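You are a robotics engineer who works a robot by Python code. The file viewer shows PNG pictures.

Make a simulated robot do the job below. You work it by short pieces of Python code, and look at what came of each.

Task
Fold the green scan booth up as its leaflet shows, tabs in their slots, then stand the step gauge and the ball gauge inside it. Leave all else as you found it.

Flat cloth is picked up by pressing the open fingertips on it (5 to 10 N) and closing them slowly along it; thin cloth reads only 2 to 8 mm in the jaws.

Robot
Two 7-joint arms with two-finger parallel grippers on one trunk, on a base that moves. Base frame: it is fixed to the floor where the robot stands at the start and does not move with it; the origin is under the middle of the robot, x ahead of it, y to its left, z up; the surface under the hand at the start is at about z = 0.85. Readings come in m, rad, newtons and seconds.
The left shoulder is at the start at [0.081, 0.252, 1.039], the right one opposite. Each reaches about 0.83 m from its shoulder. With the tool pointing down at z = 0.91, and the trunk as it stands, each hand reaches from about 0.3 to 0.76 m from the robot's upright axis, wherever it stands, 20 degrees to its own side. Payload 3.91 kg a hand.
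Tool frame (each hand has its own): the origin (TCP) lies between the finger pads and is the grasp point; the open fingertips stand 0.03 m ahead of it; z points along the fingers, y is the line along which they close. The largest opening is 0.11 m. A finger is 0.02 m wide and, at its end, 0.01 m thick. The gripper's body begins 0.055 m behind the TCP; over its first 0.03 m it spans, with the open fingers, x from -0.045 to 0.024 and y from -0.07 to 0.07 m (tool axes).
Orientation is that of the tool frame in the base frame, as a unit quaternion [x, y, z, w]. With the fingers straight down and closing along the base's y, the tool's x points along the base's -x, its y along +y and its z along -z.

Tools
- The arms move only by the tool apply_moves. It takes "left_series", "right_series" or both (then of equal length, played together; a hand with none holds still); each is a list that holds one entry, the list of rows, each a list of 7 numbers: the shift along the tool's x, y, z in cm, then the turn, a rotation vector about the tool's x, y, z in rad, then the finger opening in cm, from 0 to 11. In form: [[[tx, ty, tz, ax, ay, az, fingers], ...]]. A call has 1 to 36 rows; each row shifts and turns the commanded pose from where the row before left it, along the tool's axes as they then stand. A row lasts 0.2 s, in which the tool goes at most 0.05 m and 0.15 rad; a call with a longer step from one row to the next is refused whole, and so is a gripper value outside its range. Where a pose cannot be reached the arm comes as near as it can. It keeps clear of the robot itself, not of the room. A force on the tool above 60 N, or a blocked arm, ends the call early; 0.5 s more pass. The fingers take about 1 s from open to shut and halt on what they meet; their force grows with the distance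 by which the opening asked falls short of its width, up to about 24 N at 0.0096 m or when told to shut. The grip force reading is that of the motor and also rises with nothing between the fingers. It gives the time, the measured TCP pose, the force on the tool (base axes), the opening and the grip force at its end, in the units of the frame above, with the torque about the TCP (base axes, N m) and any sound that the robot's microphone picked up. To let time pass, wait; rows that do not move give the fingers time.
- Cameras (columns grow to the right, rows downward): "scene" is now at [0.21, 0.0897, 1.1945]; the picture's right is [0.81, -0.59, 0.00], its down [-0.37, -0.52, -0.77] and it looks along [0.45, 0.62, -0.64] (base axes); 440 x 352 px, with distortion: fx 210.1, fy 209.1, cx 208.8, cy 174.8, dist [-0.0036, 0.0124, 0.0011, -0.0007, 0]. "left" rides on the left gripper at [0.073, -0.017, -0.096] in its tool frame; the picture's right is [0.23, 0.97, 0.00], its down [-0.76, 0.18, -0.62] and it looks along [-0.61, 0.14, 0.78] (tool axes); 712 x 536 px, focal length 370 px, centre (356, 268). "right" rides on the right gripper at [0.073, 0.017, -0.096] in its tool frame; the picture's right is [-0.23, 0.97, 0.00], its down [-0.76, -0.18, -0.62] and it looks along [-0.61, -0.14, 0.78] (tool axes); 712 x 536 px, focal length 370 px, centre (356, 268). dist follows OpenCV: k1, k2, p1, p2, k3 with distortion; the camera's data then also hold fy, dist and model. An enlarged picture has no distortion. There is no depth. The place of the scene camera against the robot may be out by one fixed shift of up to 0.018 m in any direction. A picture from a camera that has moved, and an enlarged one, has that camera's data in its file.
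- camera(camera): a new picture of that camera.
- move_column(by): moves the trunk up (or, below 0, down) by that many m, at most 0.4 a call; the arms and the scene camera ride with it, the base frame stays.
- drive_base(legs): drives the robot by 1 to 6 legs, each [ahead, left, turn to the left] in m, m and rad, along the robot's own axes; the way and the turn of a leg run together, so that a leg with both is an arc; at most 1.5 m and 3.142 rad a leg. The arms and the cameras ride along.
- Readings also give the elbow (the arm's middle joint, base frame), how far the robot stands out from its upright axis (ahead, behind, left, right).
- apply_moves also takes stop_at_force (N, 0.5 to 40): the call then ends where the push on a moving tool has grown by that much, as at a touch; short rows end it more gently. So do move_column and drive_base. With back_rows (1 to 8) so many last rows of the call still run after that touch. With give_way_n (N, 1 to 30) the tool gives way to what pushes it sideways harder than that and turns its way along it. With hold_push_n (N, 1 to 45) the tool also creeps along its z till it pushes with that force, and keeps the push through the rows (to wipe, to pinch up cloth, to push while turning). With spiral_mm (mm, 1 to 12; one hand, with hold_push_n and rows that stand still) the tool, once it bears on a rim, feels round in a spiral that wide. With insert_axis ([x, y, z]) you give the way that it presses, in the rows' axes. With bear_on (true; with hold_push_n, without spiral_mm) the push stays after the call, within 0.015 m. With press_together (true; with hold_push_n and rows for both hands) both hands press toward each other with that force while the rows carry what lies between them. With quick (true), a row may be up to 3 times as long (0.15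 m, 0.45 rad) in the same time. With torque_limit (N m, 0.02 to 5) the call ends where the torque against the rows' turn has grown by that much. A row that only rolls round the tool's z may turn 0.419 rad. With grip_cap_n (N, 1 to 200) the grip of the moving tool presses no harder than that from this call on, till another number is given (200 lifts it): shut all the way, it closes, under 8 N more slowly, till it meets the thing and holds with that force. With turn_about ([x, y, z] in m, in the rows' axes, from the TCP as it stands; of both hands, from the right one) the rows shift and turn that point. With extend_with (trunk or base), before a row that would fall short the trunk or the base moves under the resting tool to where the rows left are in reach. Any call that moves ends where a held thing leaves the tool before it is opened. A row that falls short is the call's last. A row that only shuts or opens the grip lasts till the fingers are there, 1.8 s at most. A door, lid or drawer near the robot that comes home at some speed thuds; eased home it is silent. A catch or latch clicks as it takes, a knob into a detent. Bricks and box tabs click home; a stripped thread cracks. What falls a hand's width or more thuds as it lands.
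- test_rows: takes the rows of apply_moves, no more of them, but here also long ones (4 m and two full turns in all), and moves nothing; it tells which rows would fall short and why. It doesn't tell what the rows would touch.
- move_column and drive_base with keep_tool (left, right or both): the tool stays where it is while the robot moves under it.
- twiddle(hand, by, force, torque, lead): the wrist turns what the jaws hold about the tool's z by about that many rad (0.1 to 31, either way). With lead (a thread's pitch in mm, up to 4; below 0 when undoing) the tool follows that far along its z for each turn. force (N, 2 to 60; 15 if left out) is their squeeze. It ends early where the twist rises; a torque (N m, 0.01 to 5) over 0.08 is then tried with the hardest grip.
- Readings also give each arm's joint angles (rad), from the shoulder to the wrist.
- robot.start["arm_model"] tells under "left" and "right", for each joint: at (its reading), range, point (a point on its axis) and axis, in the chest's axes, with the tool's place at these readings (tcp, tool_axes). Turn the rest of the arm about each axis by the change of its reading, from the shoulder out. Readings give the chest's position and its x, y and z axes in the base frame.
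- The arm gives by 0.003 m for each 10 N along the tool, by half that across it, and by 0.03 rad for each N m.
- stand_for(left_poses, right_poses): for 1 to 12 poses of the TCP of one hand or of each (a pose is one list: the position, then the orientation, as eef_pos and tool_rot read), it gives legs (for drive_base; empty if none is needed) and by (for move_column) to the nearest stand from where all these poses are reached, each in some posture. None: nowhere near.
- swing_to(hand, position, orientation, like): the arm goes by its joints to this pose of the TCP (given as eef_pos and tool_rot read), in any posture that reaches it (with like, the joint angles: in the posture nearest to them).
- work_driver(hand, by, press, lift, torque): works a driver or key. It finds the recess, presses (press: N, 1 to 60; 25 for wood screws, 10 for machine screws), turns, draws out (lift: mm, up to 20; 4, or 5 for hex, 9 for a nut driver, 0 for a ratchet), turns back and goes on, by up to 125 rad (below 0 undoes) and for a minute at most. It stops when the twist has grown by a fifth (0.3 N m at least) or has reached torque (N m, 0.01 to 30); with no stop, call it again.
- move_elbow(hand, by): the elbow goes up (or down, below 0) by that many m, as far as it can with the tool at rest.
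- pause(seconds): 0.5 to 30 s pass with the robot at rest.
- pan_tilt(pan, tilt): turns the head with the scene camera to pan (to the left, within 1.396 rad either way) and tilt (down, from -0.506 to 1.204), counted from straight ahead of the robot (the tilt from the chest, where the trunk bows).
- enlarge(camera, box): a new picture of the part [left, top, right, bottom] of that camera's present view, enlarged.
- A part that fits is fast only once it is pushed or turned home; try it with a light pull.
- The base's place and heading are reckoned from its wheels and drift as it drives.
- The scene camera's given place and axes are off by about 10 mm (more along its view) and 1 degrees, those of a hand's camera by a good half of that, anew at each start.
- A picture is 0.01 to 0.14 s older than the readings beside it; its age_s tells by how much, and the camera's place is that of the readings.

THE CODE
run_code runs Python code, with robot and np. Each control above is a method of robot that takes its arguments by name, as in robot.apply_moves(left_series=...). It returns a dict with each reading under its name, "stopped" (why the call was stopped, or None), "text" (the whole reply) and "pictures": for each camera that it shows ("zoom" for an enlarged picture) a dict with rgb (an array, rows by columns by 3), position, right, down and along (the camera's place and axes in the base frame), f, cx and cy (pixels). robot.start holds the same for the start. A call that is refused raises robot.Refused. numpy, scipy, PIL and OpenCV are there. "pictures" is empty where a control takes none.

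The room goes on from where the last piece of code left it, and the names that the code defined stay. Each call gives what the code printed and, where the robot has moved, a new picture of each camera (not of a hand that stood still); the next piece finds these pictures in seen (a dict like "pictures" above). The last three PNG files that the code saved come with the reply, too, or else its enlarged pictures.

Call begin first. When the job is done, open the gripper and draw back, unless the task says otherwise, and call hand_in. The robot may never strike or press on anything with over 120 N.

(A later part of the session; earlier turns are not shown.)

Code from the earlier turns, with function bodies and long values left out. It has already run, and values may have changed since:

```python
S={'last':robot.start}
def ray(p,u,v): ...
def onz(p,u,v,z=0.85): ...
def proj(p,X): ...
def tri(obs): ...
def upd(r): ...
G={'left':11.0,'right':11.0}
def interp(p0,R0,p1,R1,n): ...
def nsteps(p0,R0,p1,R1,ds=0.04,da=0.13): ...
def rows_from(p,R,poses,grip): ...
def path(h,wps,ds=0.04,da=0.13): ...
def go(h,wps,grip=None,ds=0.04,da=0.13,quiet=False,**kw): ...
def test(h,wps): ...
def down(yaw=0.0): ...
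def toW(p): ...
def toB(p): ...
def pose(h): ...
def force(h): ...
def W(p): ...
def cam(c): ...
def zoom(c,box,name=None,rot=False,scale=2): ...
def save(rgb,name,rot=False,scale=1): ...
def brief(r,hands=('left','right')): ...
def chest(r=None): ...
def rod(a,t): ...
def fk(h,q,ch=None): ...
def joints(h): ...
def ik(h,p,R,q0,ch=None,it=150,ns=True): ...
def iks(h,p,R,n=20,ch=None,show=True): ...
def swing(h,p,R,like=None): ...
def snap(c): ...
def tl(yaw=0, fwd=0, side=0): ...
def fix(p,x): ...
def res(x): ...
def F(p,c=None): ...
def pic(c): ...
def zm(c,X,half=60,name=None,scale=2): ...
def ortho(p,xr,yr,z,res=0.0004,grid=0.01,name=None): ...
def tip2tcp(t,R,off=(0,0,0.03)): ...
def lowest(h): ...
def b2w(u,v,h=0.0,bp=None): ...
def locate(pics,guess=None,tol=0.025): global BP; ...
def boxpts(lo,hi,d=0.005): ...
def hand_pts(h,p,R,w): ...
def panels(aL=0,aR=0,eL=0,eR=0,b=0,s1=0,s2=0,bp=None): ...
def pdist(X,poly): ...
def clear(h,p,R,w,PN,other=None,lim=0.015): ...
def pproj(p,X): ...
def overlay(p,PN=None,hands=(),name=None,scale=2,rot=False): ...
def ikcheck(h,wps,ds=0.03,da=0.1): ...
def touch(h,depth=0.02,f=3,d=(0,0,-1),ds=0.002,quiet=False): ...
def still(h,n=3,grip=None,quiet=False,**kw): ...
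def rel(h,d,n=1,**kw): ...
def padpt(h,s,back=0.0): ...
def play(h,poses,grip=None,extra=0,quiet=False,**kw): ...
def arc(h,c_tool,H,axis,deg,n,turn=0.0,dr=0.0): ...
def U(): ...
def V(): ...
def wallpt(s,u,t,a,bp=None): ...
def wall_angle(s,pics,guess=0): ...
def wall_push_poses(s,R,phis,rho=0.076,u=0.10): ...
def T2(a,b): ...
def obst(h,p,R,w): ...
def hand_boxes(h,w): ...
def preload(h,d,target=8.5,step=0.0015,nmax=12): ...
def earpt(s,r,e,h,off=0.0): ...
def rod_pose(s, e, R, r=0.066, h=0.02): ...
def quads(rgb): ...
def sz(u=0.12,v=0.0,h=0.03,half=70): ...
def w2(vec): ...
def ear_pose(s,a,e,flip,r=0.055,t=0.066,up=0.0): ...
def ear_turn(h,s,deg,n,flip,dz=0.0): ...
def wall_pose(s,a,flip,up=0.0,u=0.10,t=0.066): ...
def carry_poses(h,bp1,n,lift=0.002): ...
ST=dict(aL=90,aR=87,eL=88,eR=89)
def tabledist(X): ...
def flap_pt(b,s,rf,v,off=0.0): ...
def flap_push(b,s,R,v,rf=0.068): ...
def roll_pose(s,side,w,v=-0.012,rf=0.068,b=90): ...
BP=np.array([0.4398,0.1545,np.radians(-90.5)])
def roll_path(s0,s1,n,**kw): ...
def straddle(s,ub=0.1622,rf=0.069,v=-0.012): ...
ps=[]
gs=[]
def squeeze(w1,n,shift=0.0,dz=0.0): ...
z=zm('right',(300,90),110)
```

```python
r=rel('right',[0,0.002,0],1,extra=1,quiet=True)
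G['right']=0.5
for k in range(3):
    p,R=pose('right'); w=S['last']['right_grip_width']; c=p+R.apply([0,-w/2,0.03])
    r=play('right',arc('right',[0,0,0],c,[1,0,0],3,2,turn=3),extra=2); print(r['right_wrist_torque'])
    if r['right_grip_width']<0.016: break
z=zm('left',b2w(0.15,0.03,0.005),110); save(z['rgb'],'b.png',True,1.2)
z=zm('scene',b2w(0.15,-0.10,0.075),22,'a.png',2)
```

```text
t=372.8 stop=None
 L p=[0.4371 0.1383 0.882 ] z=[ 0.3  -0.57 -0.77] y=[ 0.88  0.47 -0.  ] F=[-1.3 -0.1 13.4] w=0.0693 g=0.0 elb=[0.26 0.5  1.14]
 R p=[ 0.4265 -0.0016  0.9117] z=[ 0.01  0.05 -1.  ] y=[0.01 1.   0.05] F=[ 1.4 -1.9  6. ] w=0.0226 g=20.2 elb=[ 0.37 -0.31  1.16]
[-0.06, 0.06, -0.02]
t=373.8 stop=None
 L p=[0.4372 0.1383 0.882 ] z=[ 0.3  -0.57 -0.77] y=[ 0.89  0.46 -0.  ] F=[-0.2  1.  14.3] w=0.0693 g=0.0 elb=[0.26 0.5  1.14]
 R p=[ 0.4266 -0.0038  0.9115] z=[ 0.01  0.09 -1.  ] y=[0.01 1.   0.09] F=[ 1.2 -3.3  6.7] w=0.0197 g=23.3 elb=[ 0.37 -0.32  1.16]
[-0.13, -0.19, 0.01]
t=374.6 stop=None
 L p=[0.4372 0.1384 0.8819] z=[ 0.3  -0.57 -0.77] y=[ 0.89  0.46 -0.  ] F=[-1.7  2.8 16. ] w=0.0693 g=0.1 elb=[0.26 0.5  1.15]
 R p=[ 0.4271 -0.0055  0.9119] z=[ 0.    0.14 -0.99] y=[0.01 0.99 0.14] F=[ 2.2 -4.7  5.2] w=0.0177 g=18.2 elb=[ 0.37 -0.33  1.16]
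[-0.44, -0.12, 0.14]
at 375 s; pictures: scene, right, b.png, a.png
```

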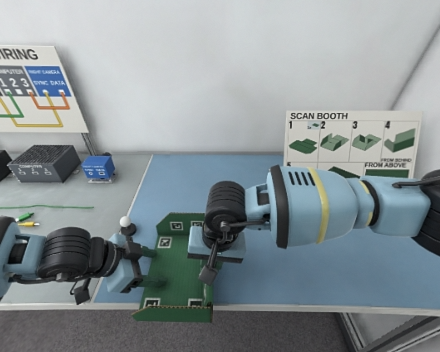

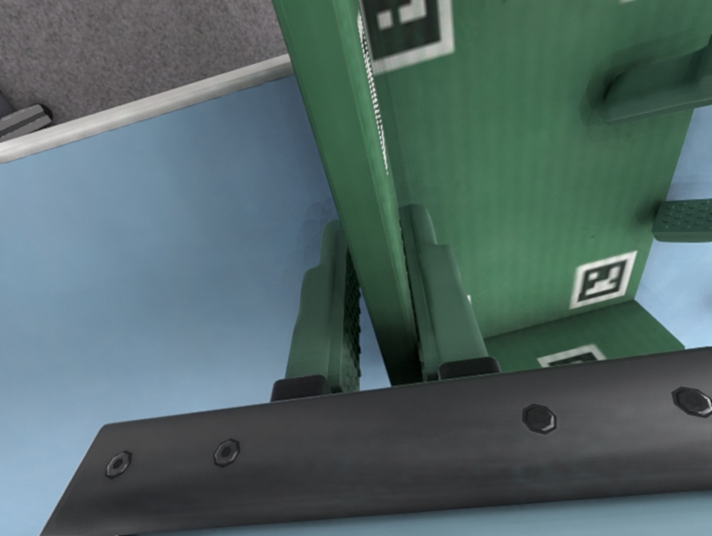

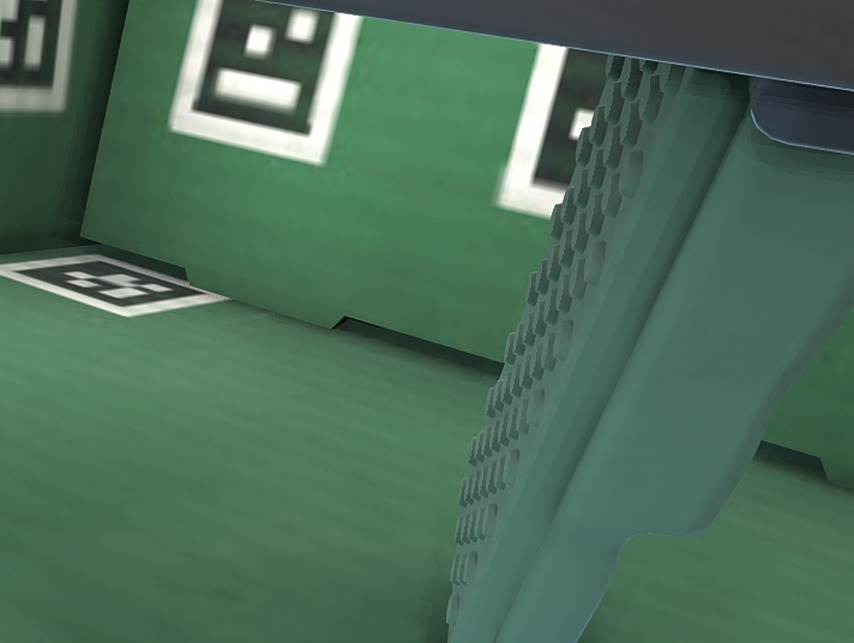

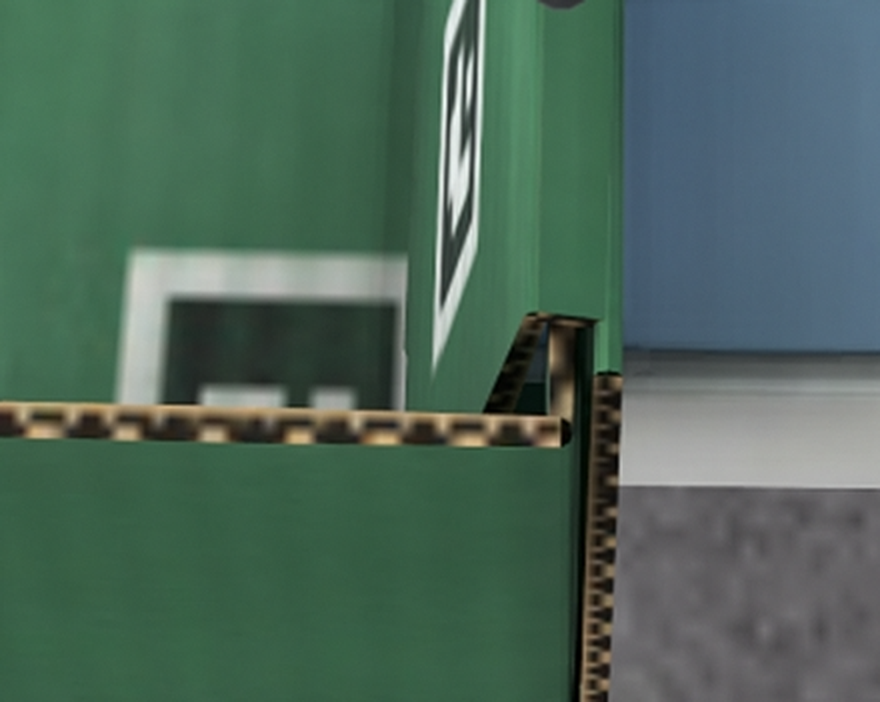

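```python
G['right']=0
r=rel('right',[0,-0.001,0.001],1,extra=4); print(r['right_wrist_torque'])
z=zm('left',b2w(0.15,0.03,0.005),110); save(z['rgb'],'b.png',True,1.2)
```

```text
t=375.7 stop=None
 L p=[0.4372 0.1384 0.882 ] z=[ 0.3  -0.57 -0.77] y=[ 0.89  0.46 -0.  ] F=[-1.3  1.4 14. ] w=0.0693 g=0.0 elb=[0.26 0.5  1.15]
 R p=[ 0.427  -0.0056  0.9119] z=[ 0.    0.14 -0.99] y=[0.01 0.99 0.14] F=[ 1.9 -1.4  1.2] w=0.0177 g=18.2 elb=[ 0.37 -0.33  1.16]
[-0.39, -0.14, 0.15]
at 376 s; pictures: scene, b.png
```

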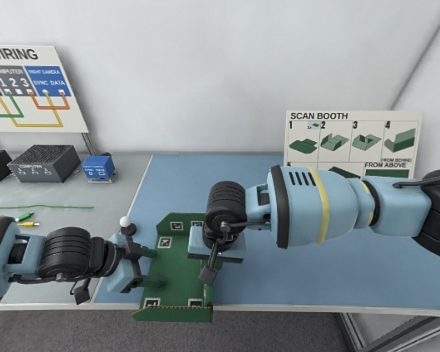

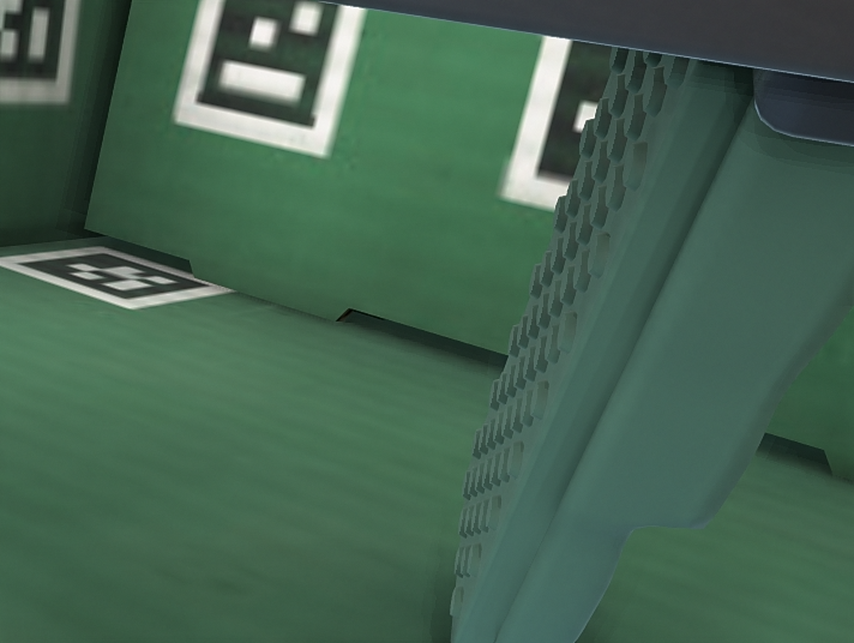

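```python
p,R=pose('right'); w=S['last']['right_grip_width']; rear=p+R.apply([0,-w/2,0.03]); print('rear tip',rear)
r=still('right',4,grip=2.6)
z=zm('left',b2w(0.15,0.03,0.005),110); save(z['rgb'],'a.png',True,1.2)
R0=tl(np.degrees(BP[2])+90,0,0)
mid=rear+[0,0.009,0]; 
r=go('right',[(np.array([mid[0],mid[1],0.9115]),R0),(np.array([mid[0],mid[1],0.9025]),R0)],ds=0.003,da=0.04)
z=zm('left',b2w(0.15,0.03,0.005),110); save(z['rgb'],'b.png',True,1.2)
```

```text
rear tip [ 0.427  -0.0102  0.881 ]
t=377.3 stop=None
 R p=[ 0.4267 -0.0056  0.9119] z=[ 0.    0.14 -0.99] y=[0.01 0.99 0.14] F=[-0.5  0.5  0.4] w=0.0254 g=0.1 elb=[ 0.37 -0.33  1.16]
t=379.2 stop=None
 L p=[0.4374 0.1383 0.882 ] z=[ 0.3  -0.57 -0.77] y=[ 0.89  0.46 -0.  ] F=[-0.3  0.2 14.4] w=0.0693 g=0.0 elb=[0.26 0.5  1.15]
 R p=[ 0.4262 -0.0008  0.8996] z=[-0.    0.01 -1.  ] y=[0.01 1.   0.01] F=[-0.8 -0.2  0.2] w=0.0254 g=0.1 elb=[ 0.37 -0.3   1.16]
at 379 s; pictures: scene, right, a.png, b.png
```

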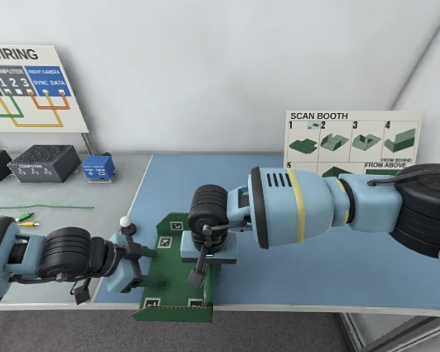

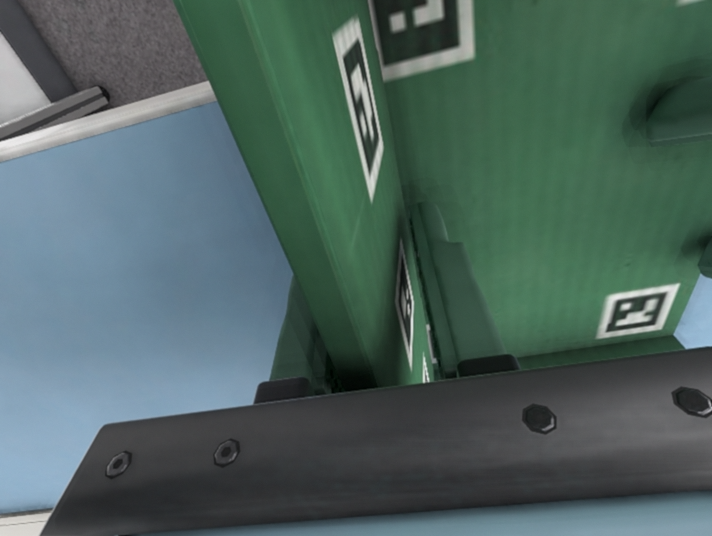

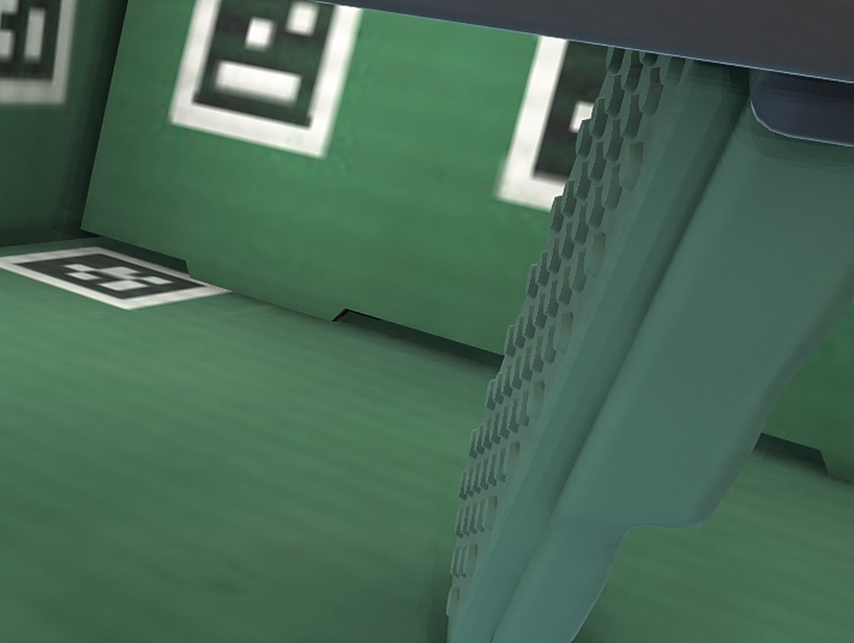

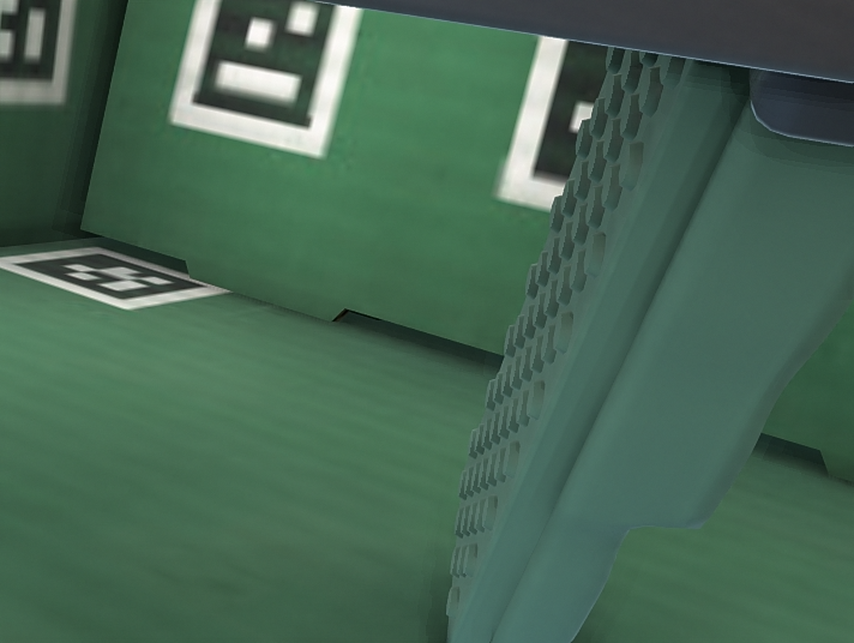

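```python
p,R=pose('right')
r=play('right',[(p+[0,-0.0005*k,0],R) for k in range(1,5)],[2.0,1.4,0.7,0.0],extra=4); print(r['right_wrist_torque'])
z=zm('left',b2w(0.15,0.03,0.005),110); save(z['rgb'],'b.png',True,1.2)
```

```text
t=381.6 stop=None
 L p=[0.4365 0.1381 0.8827] z=[ 0.3  -0.57 -0.77] y=[ 0.88  0.47 -0.  ] F=[-0.3  1.1 13.1] w=0.0693 g=0.1 elb=[0.26 0.5  1.15]
 R p=[ 0.4274 -0.0053  0.9012] z=[-0.    0.02 -1.  ] y=[0.01 1.   0.02] F=[-1.1 -1.3 -0.3] w=0.0159 g=21.5 elb=[ 0.37 -0.3   1.16]
[0.16, 0.13, 0.05]
at 382 s; pictures: scene, right, b.png
```

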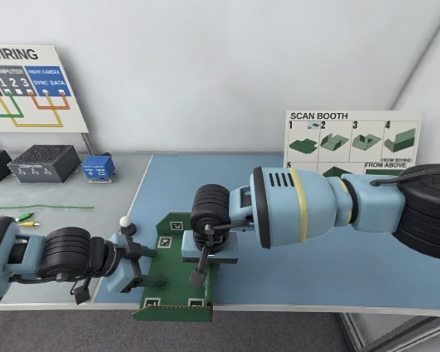

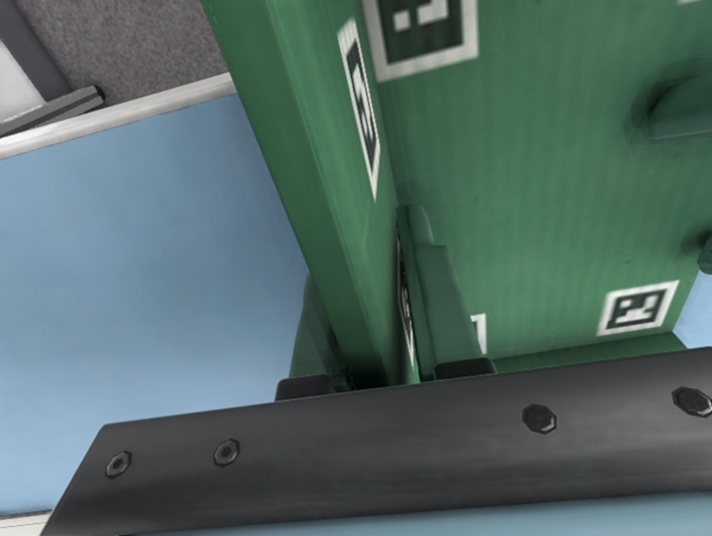

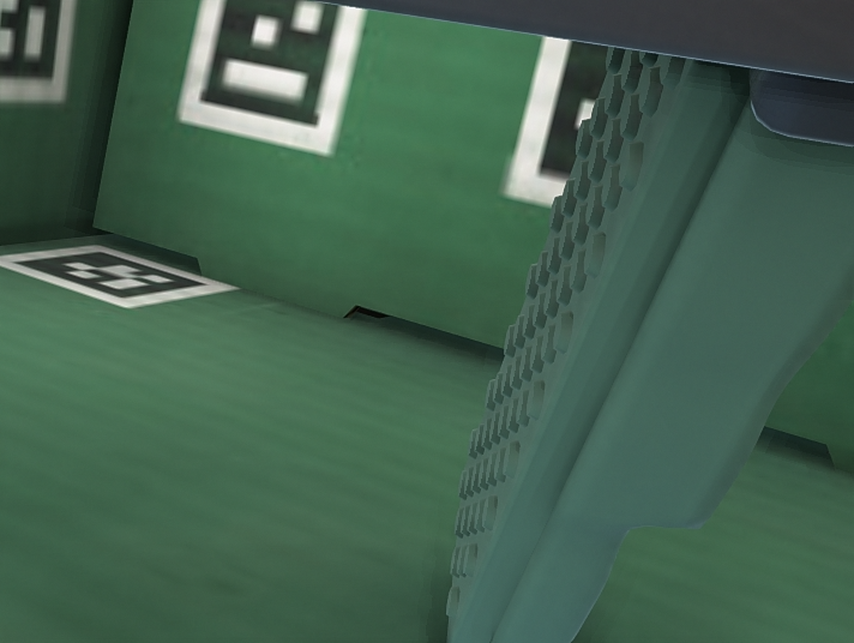

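```python
for k in range(2):
    p,R=pose('right'); w=S['last']['right_grip_width']; c=p+R.apply([0,-w/2,0.03])
    r=play('right',arc('right',[0,0,0],c,[1,0,0],1.5,2,turn=1.5),extra=3); print(r['right_wrist_torque'])
    if r['right_grip_width']<0.012: break
z=zm('left',b2w(0.15,0.03,0.005),110); save(z['rgb'],'b.png',True,1.2)
```

```text
t=382.7 stop=None
 L p=[0.4366 0.1382 0.8827] z=[ 0.3  -0.56 -0.77] y=[0.88 0.47 0.  ] F=[-0.3  2.1 13.5] w=0.0693 g=0.2 elb=[0.26 0.5  1.15]
 R p=[ 0.4276 -0.0049  0.9021] z=[-0.01  0.03 -1.  ] y=[0.01 1.   0.03] F=[-0.5 -3.8 -1.1] w=0.0132 g=14.7 elb=[ 0.37 -0.31  1.16]
[-0.18, -0.04, 0.01]
t=383.8 stop=None
 L p=[0.4366 0.1384 0.8827] z=[ 0.3  -0.57 -0.77] y=[0.88 0.47 0.  ] F=[ 0.9  2.4 14.1] w=0.0693 g=0.1 elb=[0.26 0.5  1.15]
 R p=[ 0.4266 -0.0066  0.9018] z=[-0.    0.04 -1.  ] y=[0.01 1.   0.04] F=[ 1.1 -2.6 -0.4] w=0.0117 g=24.0 elb=[ 0.37 -0.31  1.16]
[-0.66, -0.25, 0.06]
at 384 s; pictures: scene, right, b.png
```

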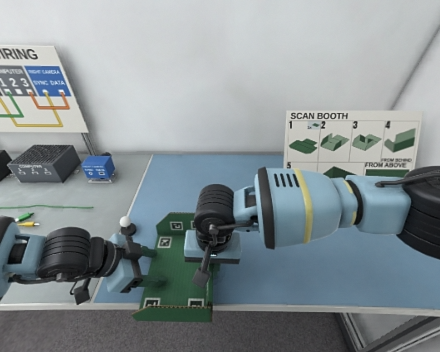

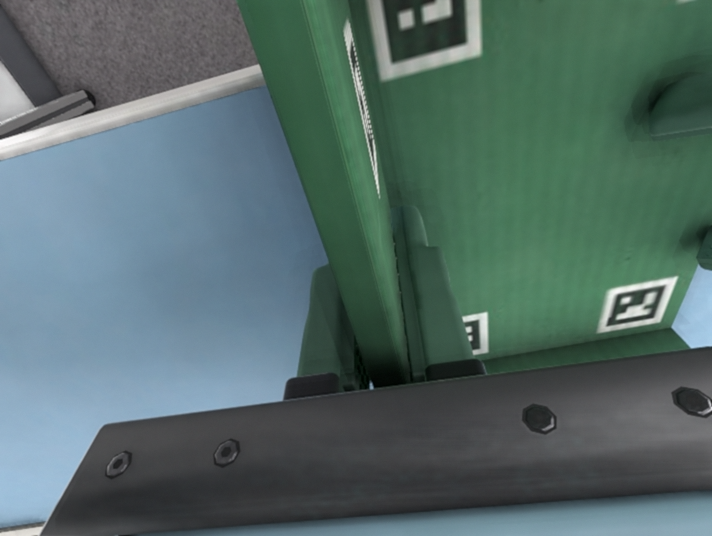

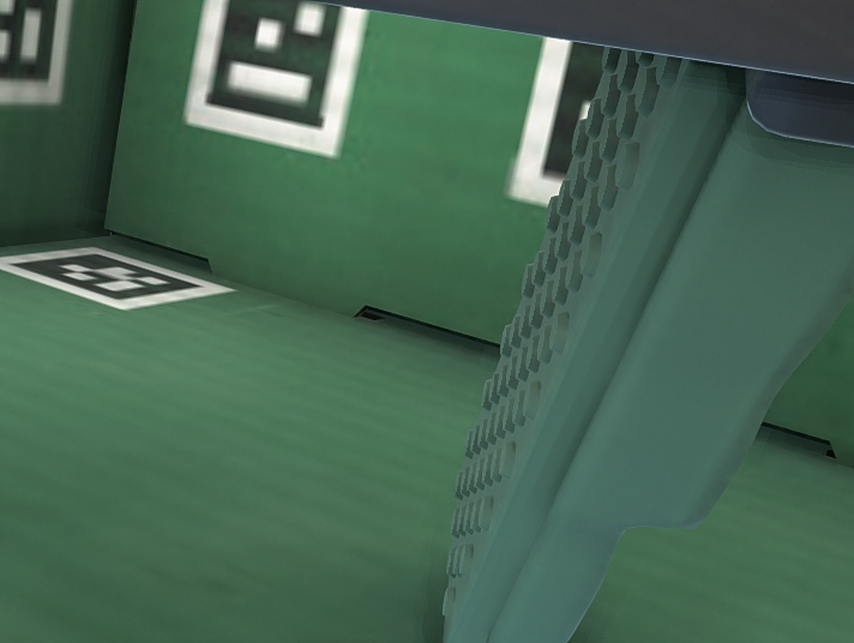

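```python
for k in range(2):
    p,R=pose('right'); w=S['last']['right_grip_width']; c=p+R.apply([0,-w/2,0.03])
    r=play('right',arc('right',[0,0,0],c,[1,0,0],-1.7,2,turn=-1.7),extra=3); print(r['right_wrist_torque'])
z=zm('left',b2w(0.15,0.03,0.005),110); save(z['rgb'],'b.png',True,1.2)
```

```text
t=384.9 stop=None
 L p=[0.4365 0.1386 0.8827] z=[ 0.3  -0.57 -0.77] y=[0.88 0.47 0.  ] F=[-0.1  1.8 14.1] w=0.0693 g=0.0 elb=[0.25 0.51 1.15]
 R p=[ 0.4265 -0.0063  0.9018] z=[-0.    0.03 -1.  ] y=[0.01 1.   0.03] F=[ 1.1 -3.3 -0.3] w=0.0111 g=24.1 elb=[ 0.37 -0.3   1.16]
[-0.26, -0.09, 0.01]
t=386.0 stop=None
 L p=[0.4377 0.1401 0.8841] z=[ 0.3  -0.56 -0.77] y=[0.88 0.47 0.  ] F=[ 0.1  2.7 14.7] w=0.0693 g=0.0 elb=[0.25 0.51 1.15]
 R p=[ 0.4264 -0.0063  0.9014] z=[-0.    0.01 -1.  ] y=[0.01 1.   0.01] F=[-0.7 -5.5 -1. ] w=0.0102 g=23.7 elb=[ 0.38 -0.3   1.16]
[0.05, 0.05, 0.04]
at 386 s; pictures: scene, b.png
```

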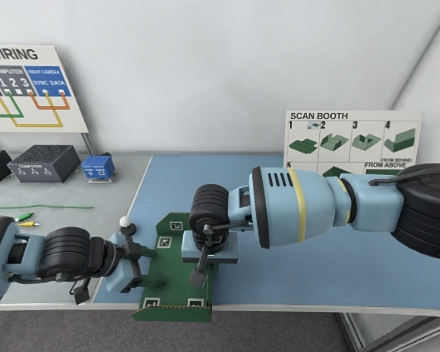

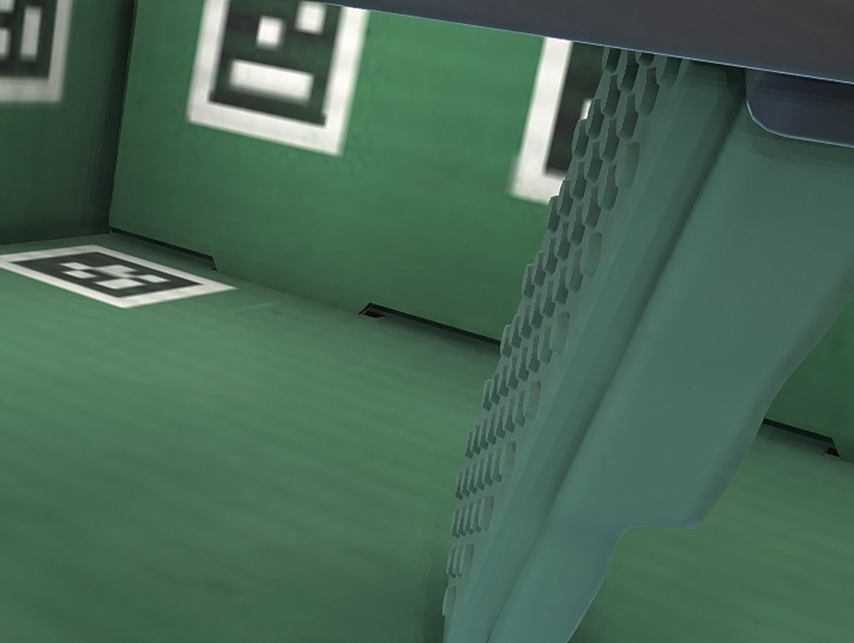

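```python
r=rel('right',[0,-0.001,0],1,extra=1,quiet=True)
for k in range(2):
    p,R=pose('right'); w=S['last']['right_grip_width']; c=p+R.apply([0,-w/2,0.03])
    r=play('right',arc('right',[0,0,0],c,[1,0,0],-1.0,2,turn=-1.0),extra=3); print(r['right_wrist_torque'])
    if 'click' in r['text']: break
z=zm('left',b2w(0.15,0.045,0.003),60); save(z['rgb'],'b.png',True,1.2)
z=zm('left',b2w(0.15,-0.055,0.003),70); save(z['rgb'],'a.png',True,1.2)
```

```text
t=387.6 stop=None
 L p=[0.4377 0.1402 0.8841] z=[ 0.3  -0.57 -0.77] y=[ 0.89  0.46 -0.  ] F=[ 0.9  2.3 13.9] w=0.0693 g=0.0 elb=[0.25 0.51 1.15]
 R p=[ 0.4264 -0.0066  0.9015] z=[-0. -0. -1.] y=[ 0.01  1.   -0.  ] F=[-0.5 -4.2  0.5] w=0.0096 g=23.6 elb=[ 0.37 -0.3   1.16]
[0.15, 0.05, 0.02]
t=388.7 stop=None
 L p=[0.4376 0.1405 0.8842] z=[ 0.3  -0.57 -0.77] y=[ 0.88  0.47 -0.  ] F=[ 0.5  2.1 13.3] w=0.0693 g=0.2 elb=[0.26 0.5  1.14]
 R p=[ 0.4266 -0.0053  0.9031] z=[-0.   -0.01 -1.  ] y=[ 0.01  1.   -0.01] F=[ 0.5 -4.9  0.6] w=0.0089 g=23.4 elb=[ 0.37 -0.3   1.16]
[0.28, 0.11, -0.08]
at 389 s; pictures: scene, b.png, a.png
```

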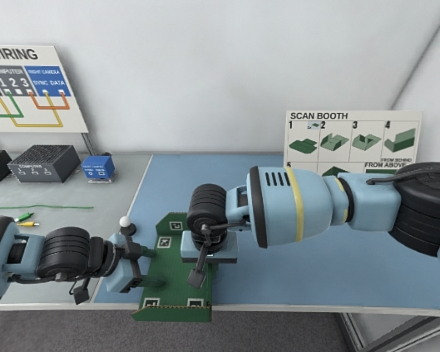

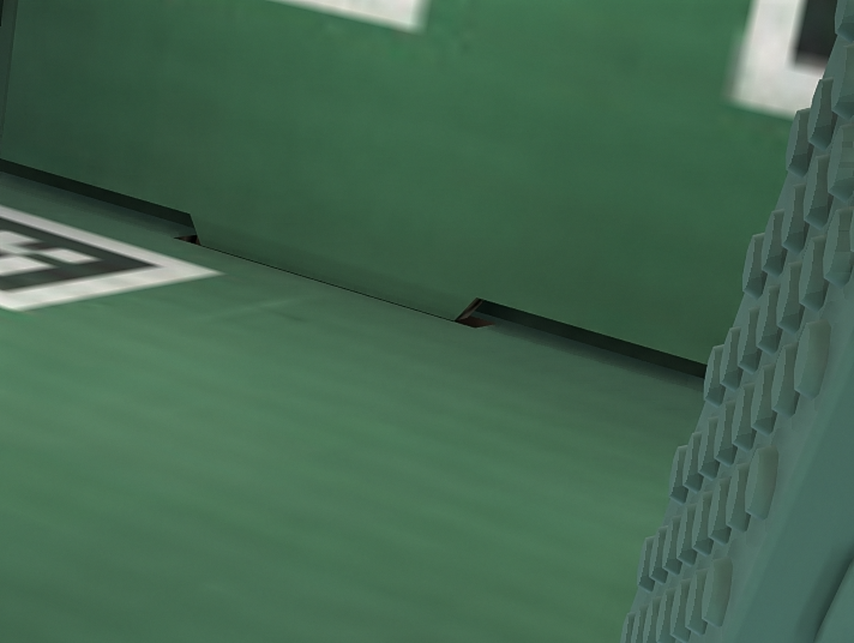

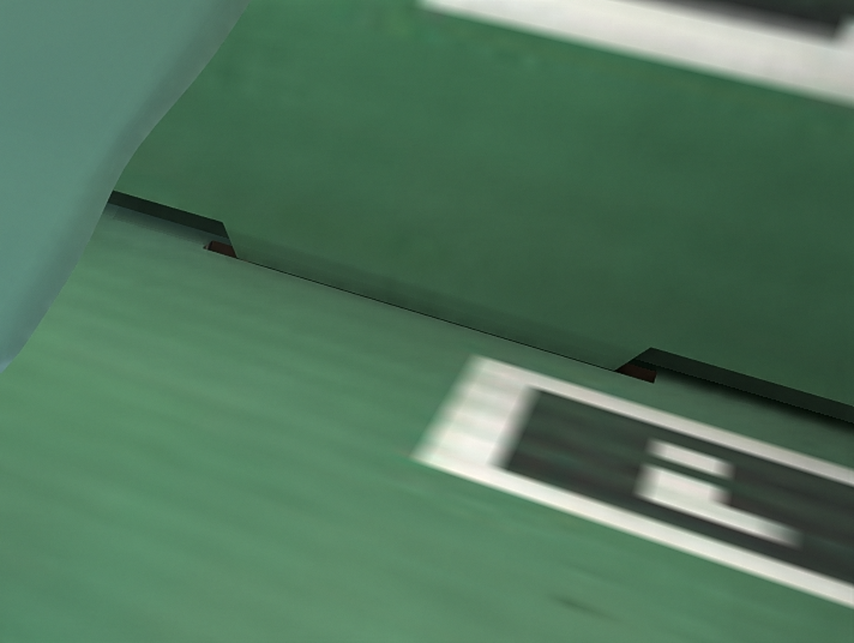

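```python
r=still('right',5,grip_cap_n=6); print(r['text'])
z=zm('left',b2w(0.15,0.045,0.003),60); save(z['rgb'],'b.png',True,1.2)
z=zm('left',b2w(0.15,-0.055,0.003),70); save(z['rgb'],'a.png',True,1.2)
```

```text
t=389.8 stop=None
 R p=[ 0.4267 -0.0049  0.9031] z=[-0.   -0.02 -1.  ] y=[ 0.01  1.   -0.02] F=[-1.2 -5.1  0.4] w=0.0092 g=7.0 elb=[ 0.38 -0.3   1.16]
clock: 389.8
left_eef_pos: [0.3103, 0.3915, 0.8842]
left_tool_rot: [0.316, 0.886, -0.115, 0.32]
left_force: [0.2, 3.0, 14.5]
left_mean force: [0.15, 2.56, 13.83]
left_still pressing with: 12
left_wrist_torque: [-0.18, 0.03, -0.05]
left_grip_width: 0.0693
left_grasp_force: 0.0
left_joint angles: [1.721, 0.941, -1.894, 2.073, -2.086, 0.531, -2.901]
left_elbow: [0.0023, 0.6583, 1.1429]
right_eef_pos: [0.357, 0.2531, 0.9031]
right_tool_rot: [-0.196, 0.981, -0.008, 0.0]
right_force: [0.9, -5.2, 0.4]
right_mean force: [1.24, -4.68, 0.99]
right_wrist_torque: [0.27, 0.12, 0.06]
right_grip_width: 0.0092
right_grasp_force: 7.0
right_joint angles: [1.831, 0.229, -1.782, 1.695, -1.686, 1.37, -1.646]
right_elbow: [0.4237, -0.0348, 1.1622]
right joints allow a turn about the tool's z of: [4.712, -1.222]
trunk travel left (down, up): [-0.454, 0.06]
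robot x, y, heading: [-0.038, 0.0918, 0.397]
stands out: [0.491, 0.28, 0.575, 0.361]
chest position: [-0.0151, 0.1015, 1.2045]
chest axes: [[0.8645, 0.3693, -0.341], [-0.3926, 0.9197, 0.0005], [0.3138, 0.1335, 0.9401]]
head pan, tilt: [0.0, 0.649]
stops so far: 1
at 390 s; pictures: scene, b.png, a.png
```

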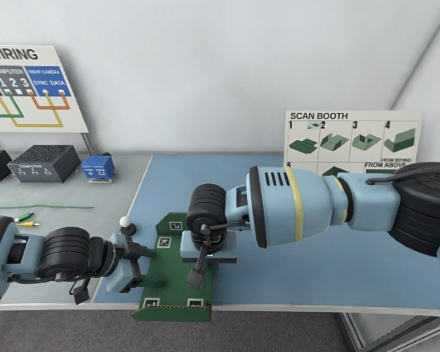

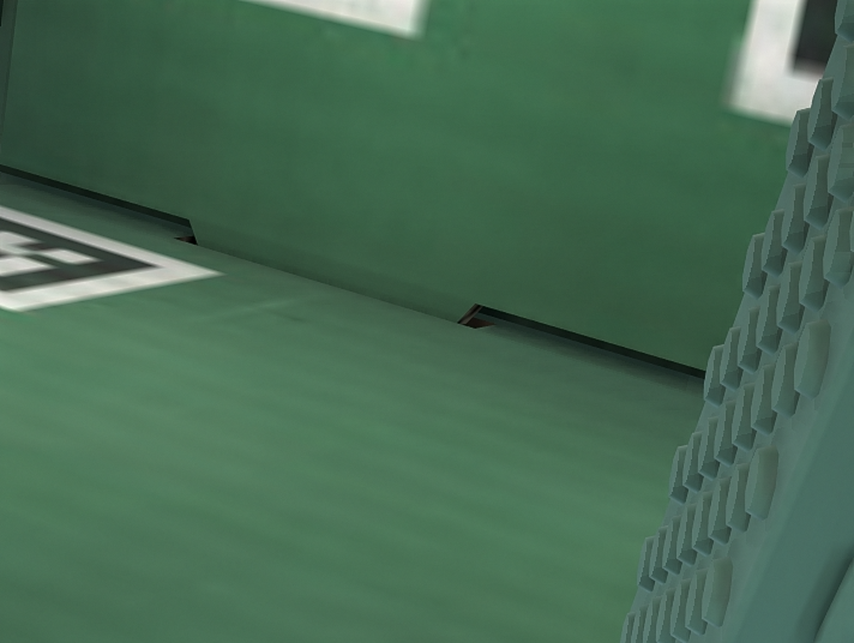

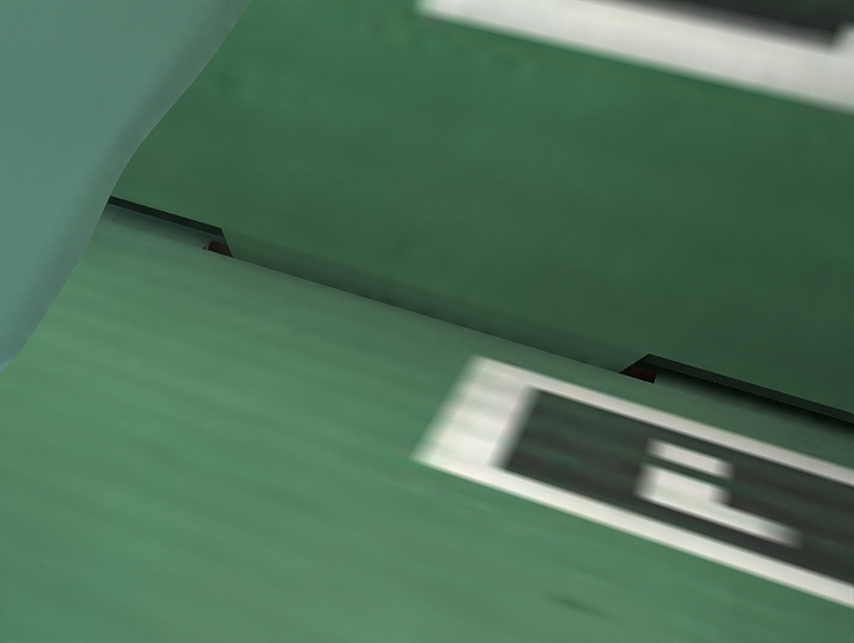

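```python
r=rel('right',[0,-0.0015,0],1,extra=1,quiet=True)
r=rel('right',[0,0,-0.006],4,extra=3)
z=zm('left',b2w(0.15,0.045,0.003),60); save(z['rgb'],'b.png',True,1.2)
r=rel('right',[0,0,-0.006],4,extra=3,stop_at_force=14)
z=zm('left',b2w(0.15,0.045,0.003),60); save(z['rgb'],'c.png',True,1.2)
z=zm('scene',b2w(0.15,-0.10,0.075),22,'a.png',2)
```

```text
t=391.8 stop=None
 L p=[0.4371 0.1417 0.8818] z=[ 0.3  -0.56 -0.77] y=[0.88 0.47 0.  ] F=[ 0.5  4.2 13.5] w=0.0693 g=0.1 elb=[0.26 0.5  1.14]
 R p=[ 0.426  -0.0054  0.8991] z=[ 0.   -0.02 -1.  ] y=[ 0.01  1.   -0.02] F=[-1.6 -5.   8.4] w=0.0095 g=7.5 elb=[ 0.38 -0.3   1.16]
  >> heard: click, click
t=393.4 stop=None
 L p=[0.4372 0.1416 0.8819] z=[ 0.3  -0.56 -0.77] y=[0.88 0.47 0.  ] F=[-0.2  3.4 14.8] w=0.0693 g=0.1 elb=[0.26 0.5  1.14]
 R p=[ 0.4261 -0.0063  0.8924] z=[ 0.   -0.01 -1.  ] y=[ 0.01  1.   -0.01] F=[ 0.5 -2.4  8.5] w=0.0095 g=7.0 elb=[ 0.37 -0.3   1.16]
at 393 s; pictures: scene, right, b.png, c.png, a.png
```

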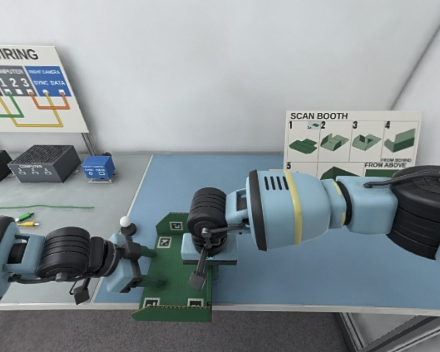

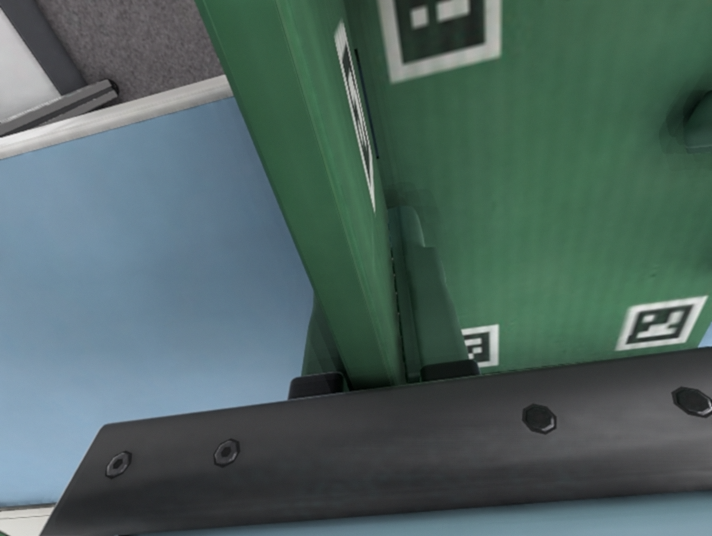

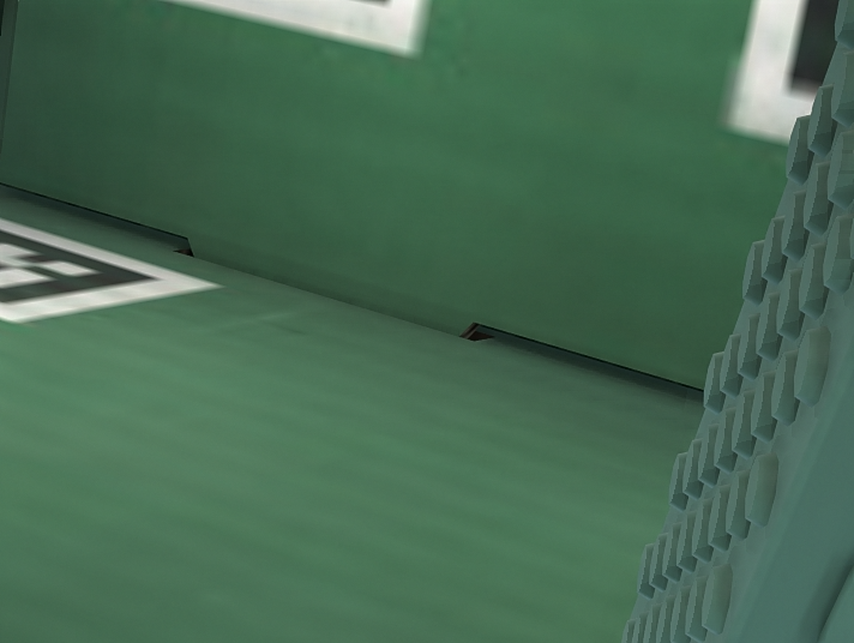

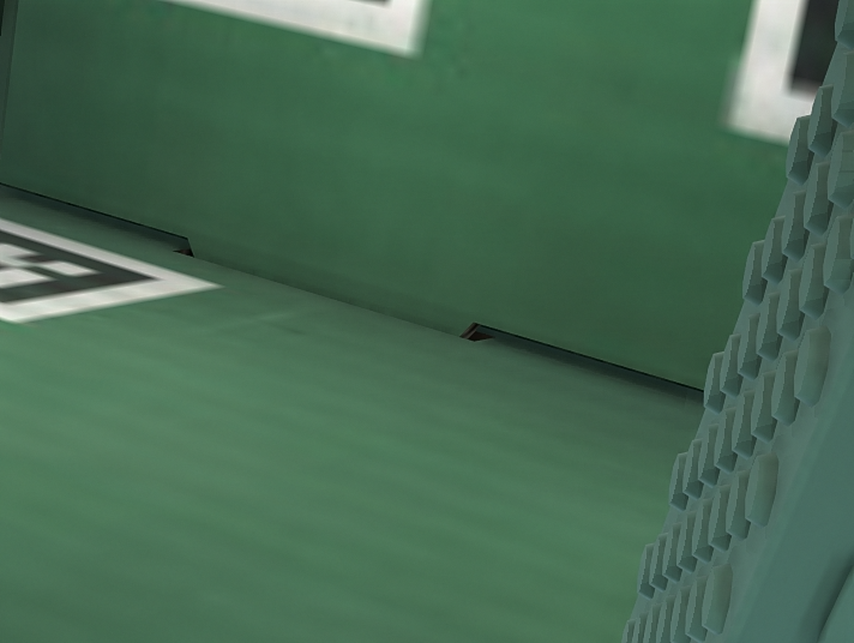

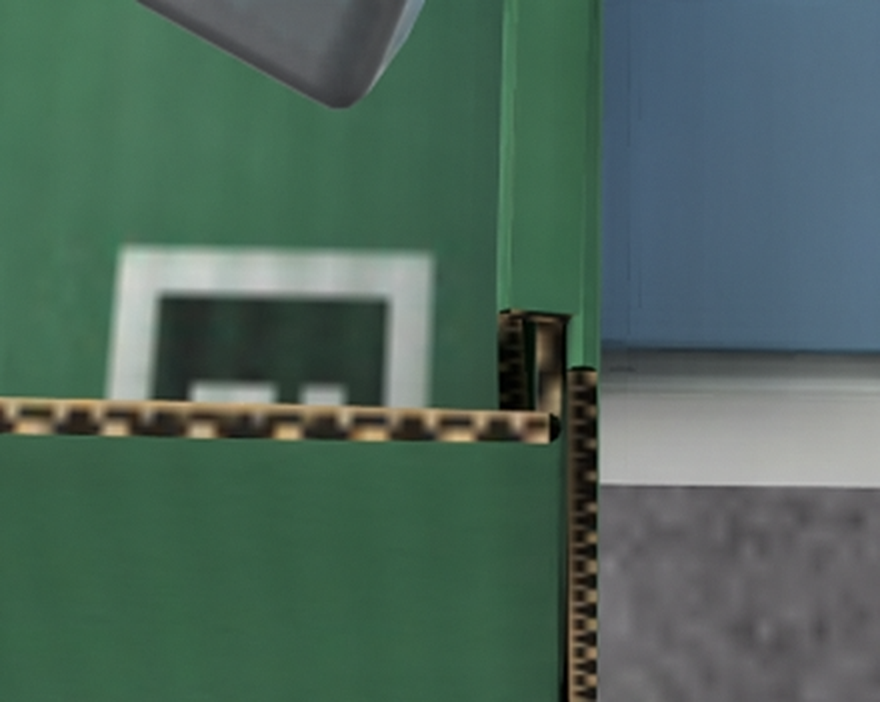

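```python
r=still('right',5,grip=3.0)
p,R=pose('right'); r=go('right',[(p+[0,0,0.115],None),([0.43,-0.16,1.05],None)],ds=0.02,quiet=True); print([l for l in r['text'].split('\n') if 'heard' in l])
z=zm('left',b2w(0.15,0.045,0.003),60); save(z['rgb'],'b.png',True,1.0)
p,R=pose('left'); r=go('left',[(p+[-0.003,0.004,0.02],None),(p+[0.0,0.02,0.14],tl(-45,25)),([0.42,0.22,1.05],tl(-20,10))],ds=0.02)
z=sz(0.08,0,0.04,70); locate([z]); overlay(z,panels(**ST,b=90,s1=90,s2=90),(),'a.png',2)
```

```text
t=395.2 stop=None
 R p=[ 0.4266 -0.0061  0.8921] z=[ 0.   -0.02 -1.  ] y=[ 0.01  1.   -0.02] F=[ 0.2 -1.4 -0.2] w=0.0304 g=0.1 elb=[ 0.38 -0.3   1.16]
[]
t=401.5 stop=None
 L p=[0.4188 0.2175 1.0457] z=[ 0.16 -0.05 -0.99] y=[0.34 0.94 0.01] F=[0.  0.  0.3] w=0.0695 g=0.0 elb=[0.25 0.5  1.25]
 R p=[ 0.4316 -0.1572  1.0491] z=[-0.01 -0.03 -1.  ] y=[ 0.01  1.   -0.03] F=[ 0.1 -0.5 -0.2] w=0.0304 g=0.0 elb=[ 0.32 -0.44  1.24]
BP [ 0.4408  0.1501 -1.5754] deg -90.3 n 2 rms 0.0011
at 401 s; pictures: scene, right, left, b.png, a.png
```

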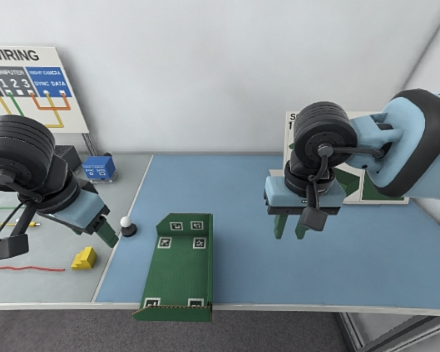

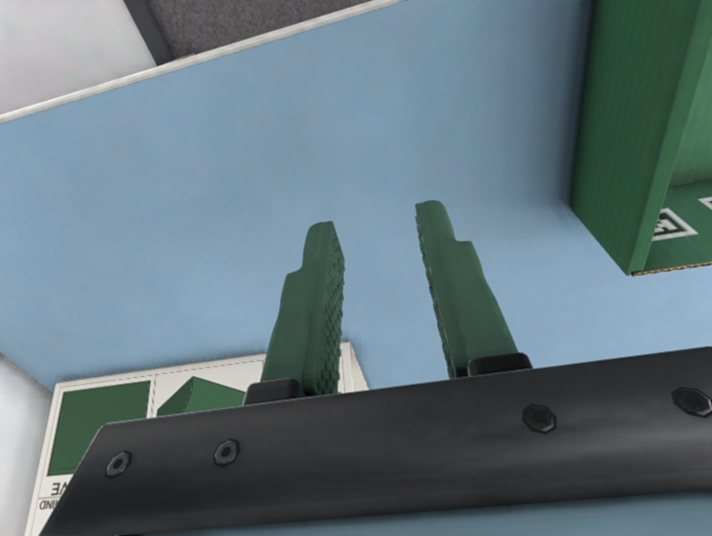

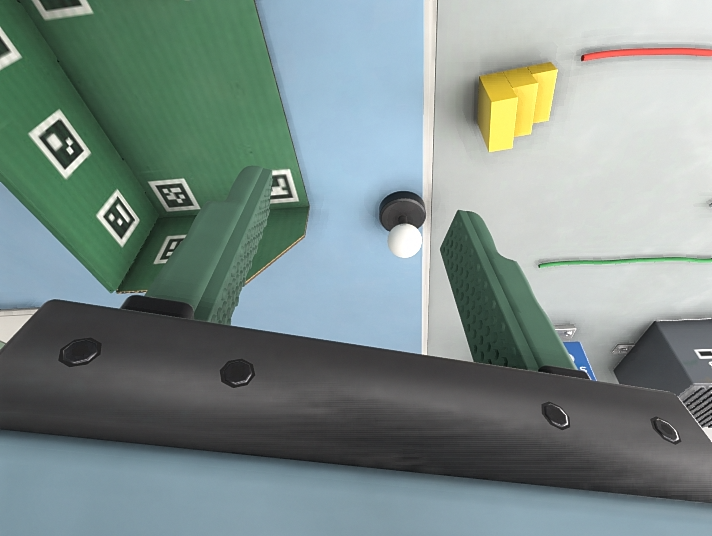

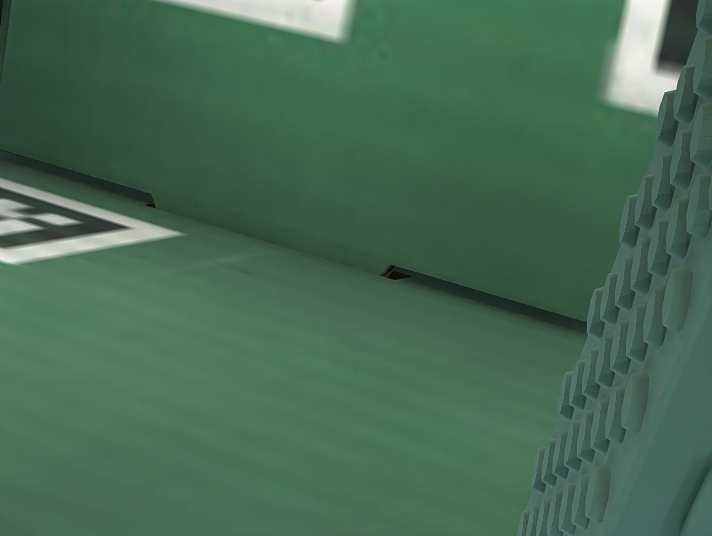

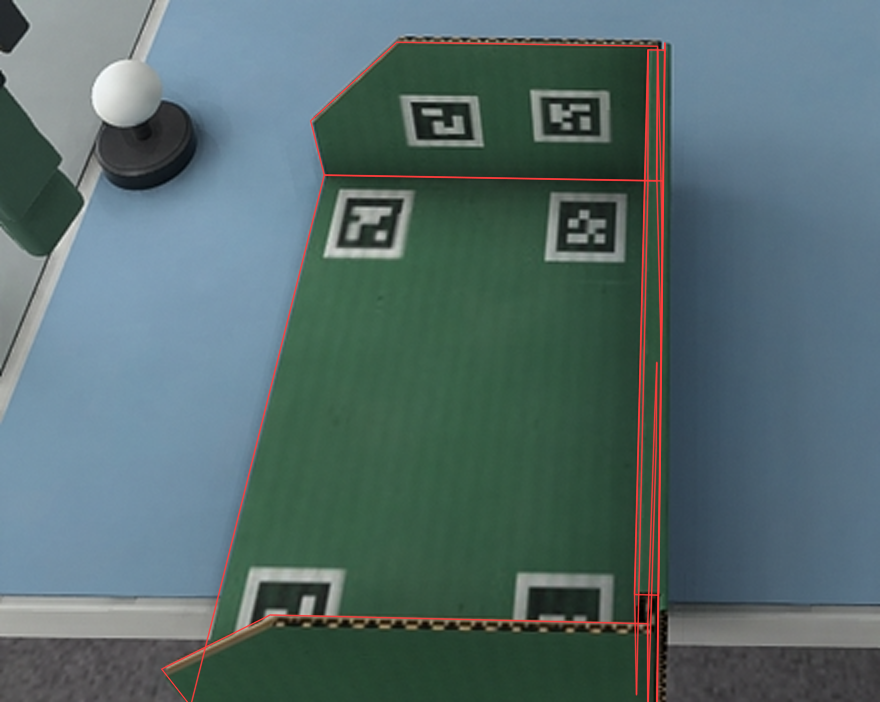

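```python
r=upd(robot.drive_base(legs=[[0.08,0,0]])); brief(r); print(r['robot x, y, heading'],r['stands out'])
upd(robot.pan_tilt(pan=0,tilt=0.75))
z=sz(0.08,0,0.04,80); locate([z,pic('left')])
ST=dict(aL=90,aR=87.5,eL=90,eR=90); FULL=dict(**ST,b=90,s1=90,s2=90)
q0=wall_pose(1,90,True,up=0.08,u=0.09)
wp=[(np.array([0.52,0.16,1.03]),tl(30)),q0]
ikcheck('left',wp+[wall_pose(1,90,True,u=0.09),(np.array([0.67,0.094,0.918]),tl(179))])
r=go('left',wp,grip=2.5,da=0.14,quiet=True)
pl=pic('left'); locate([pl,sz(0.08,0,0.04,80)]); overlay(pl,panels(**FULL),(),'b.png',1.5)
```

```text
t=403.1 stop=None
 L p=[0.4952 0.2175 1.0466] z=[ 0.16 -0.05 -0.99] y=[0.34 0.94 0.01] F=[-0.4  0.4 -0.7] w=0.0695 g=0.0 elb=[0.34 0.5  1.25]
 R p=[ 0.5076 -0.1577  1.0497] z=[-0.01 -0.03 -1.  ] y=[ 0.01  1.   -0.03] F=[-0.2 -0.4  0.5] w=0.0304 g=0.0 elb=[ 0.4  -0.44  1.24]
[0.0325, 0.1212, 0.404] [0.478, 0.28, 0.572, 0.504]
BP [ 0.4393  0.1502 -1.5735] deg -90.2 n 4 rms 0.0005
left ik err 0.0000 margin 0.35 [ 2.13  0.91 -1.72  2.16 -1.58  1.43 -2.15] end [ 1.81  0.23 -1.71  1.08 -1.58  1.38  0.83] elbow [0.45 0.3  1.17]
BP [ 0.4391  0.1502 -1.571 ] deg -90.0 n 5 rms 0.0010
at 408 s; pictures: scene, right, left, b.png
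```

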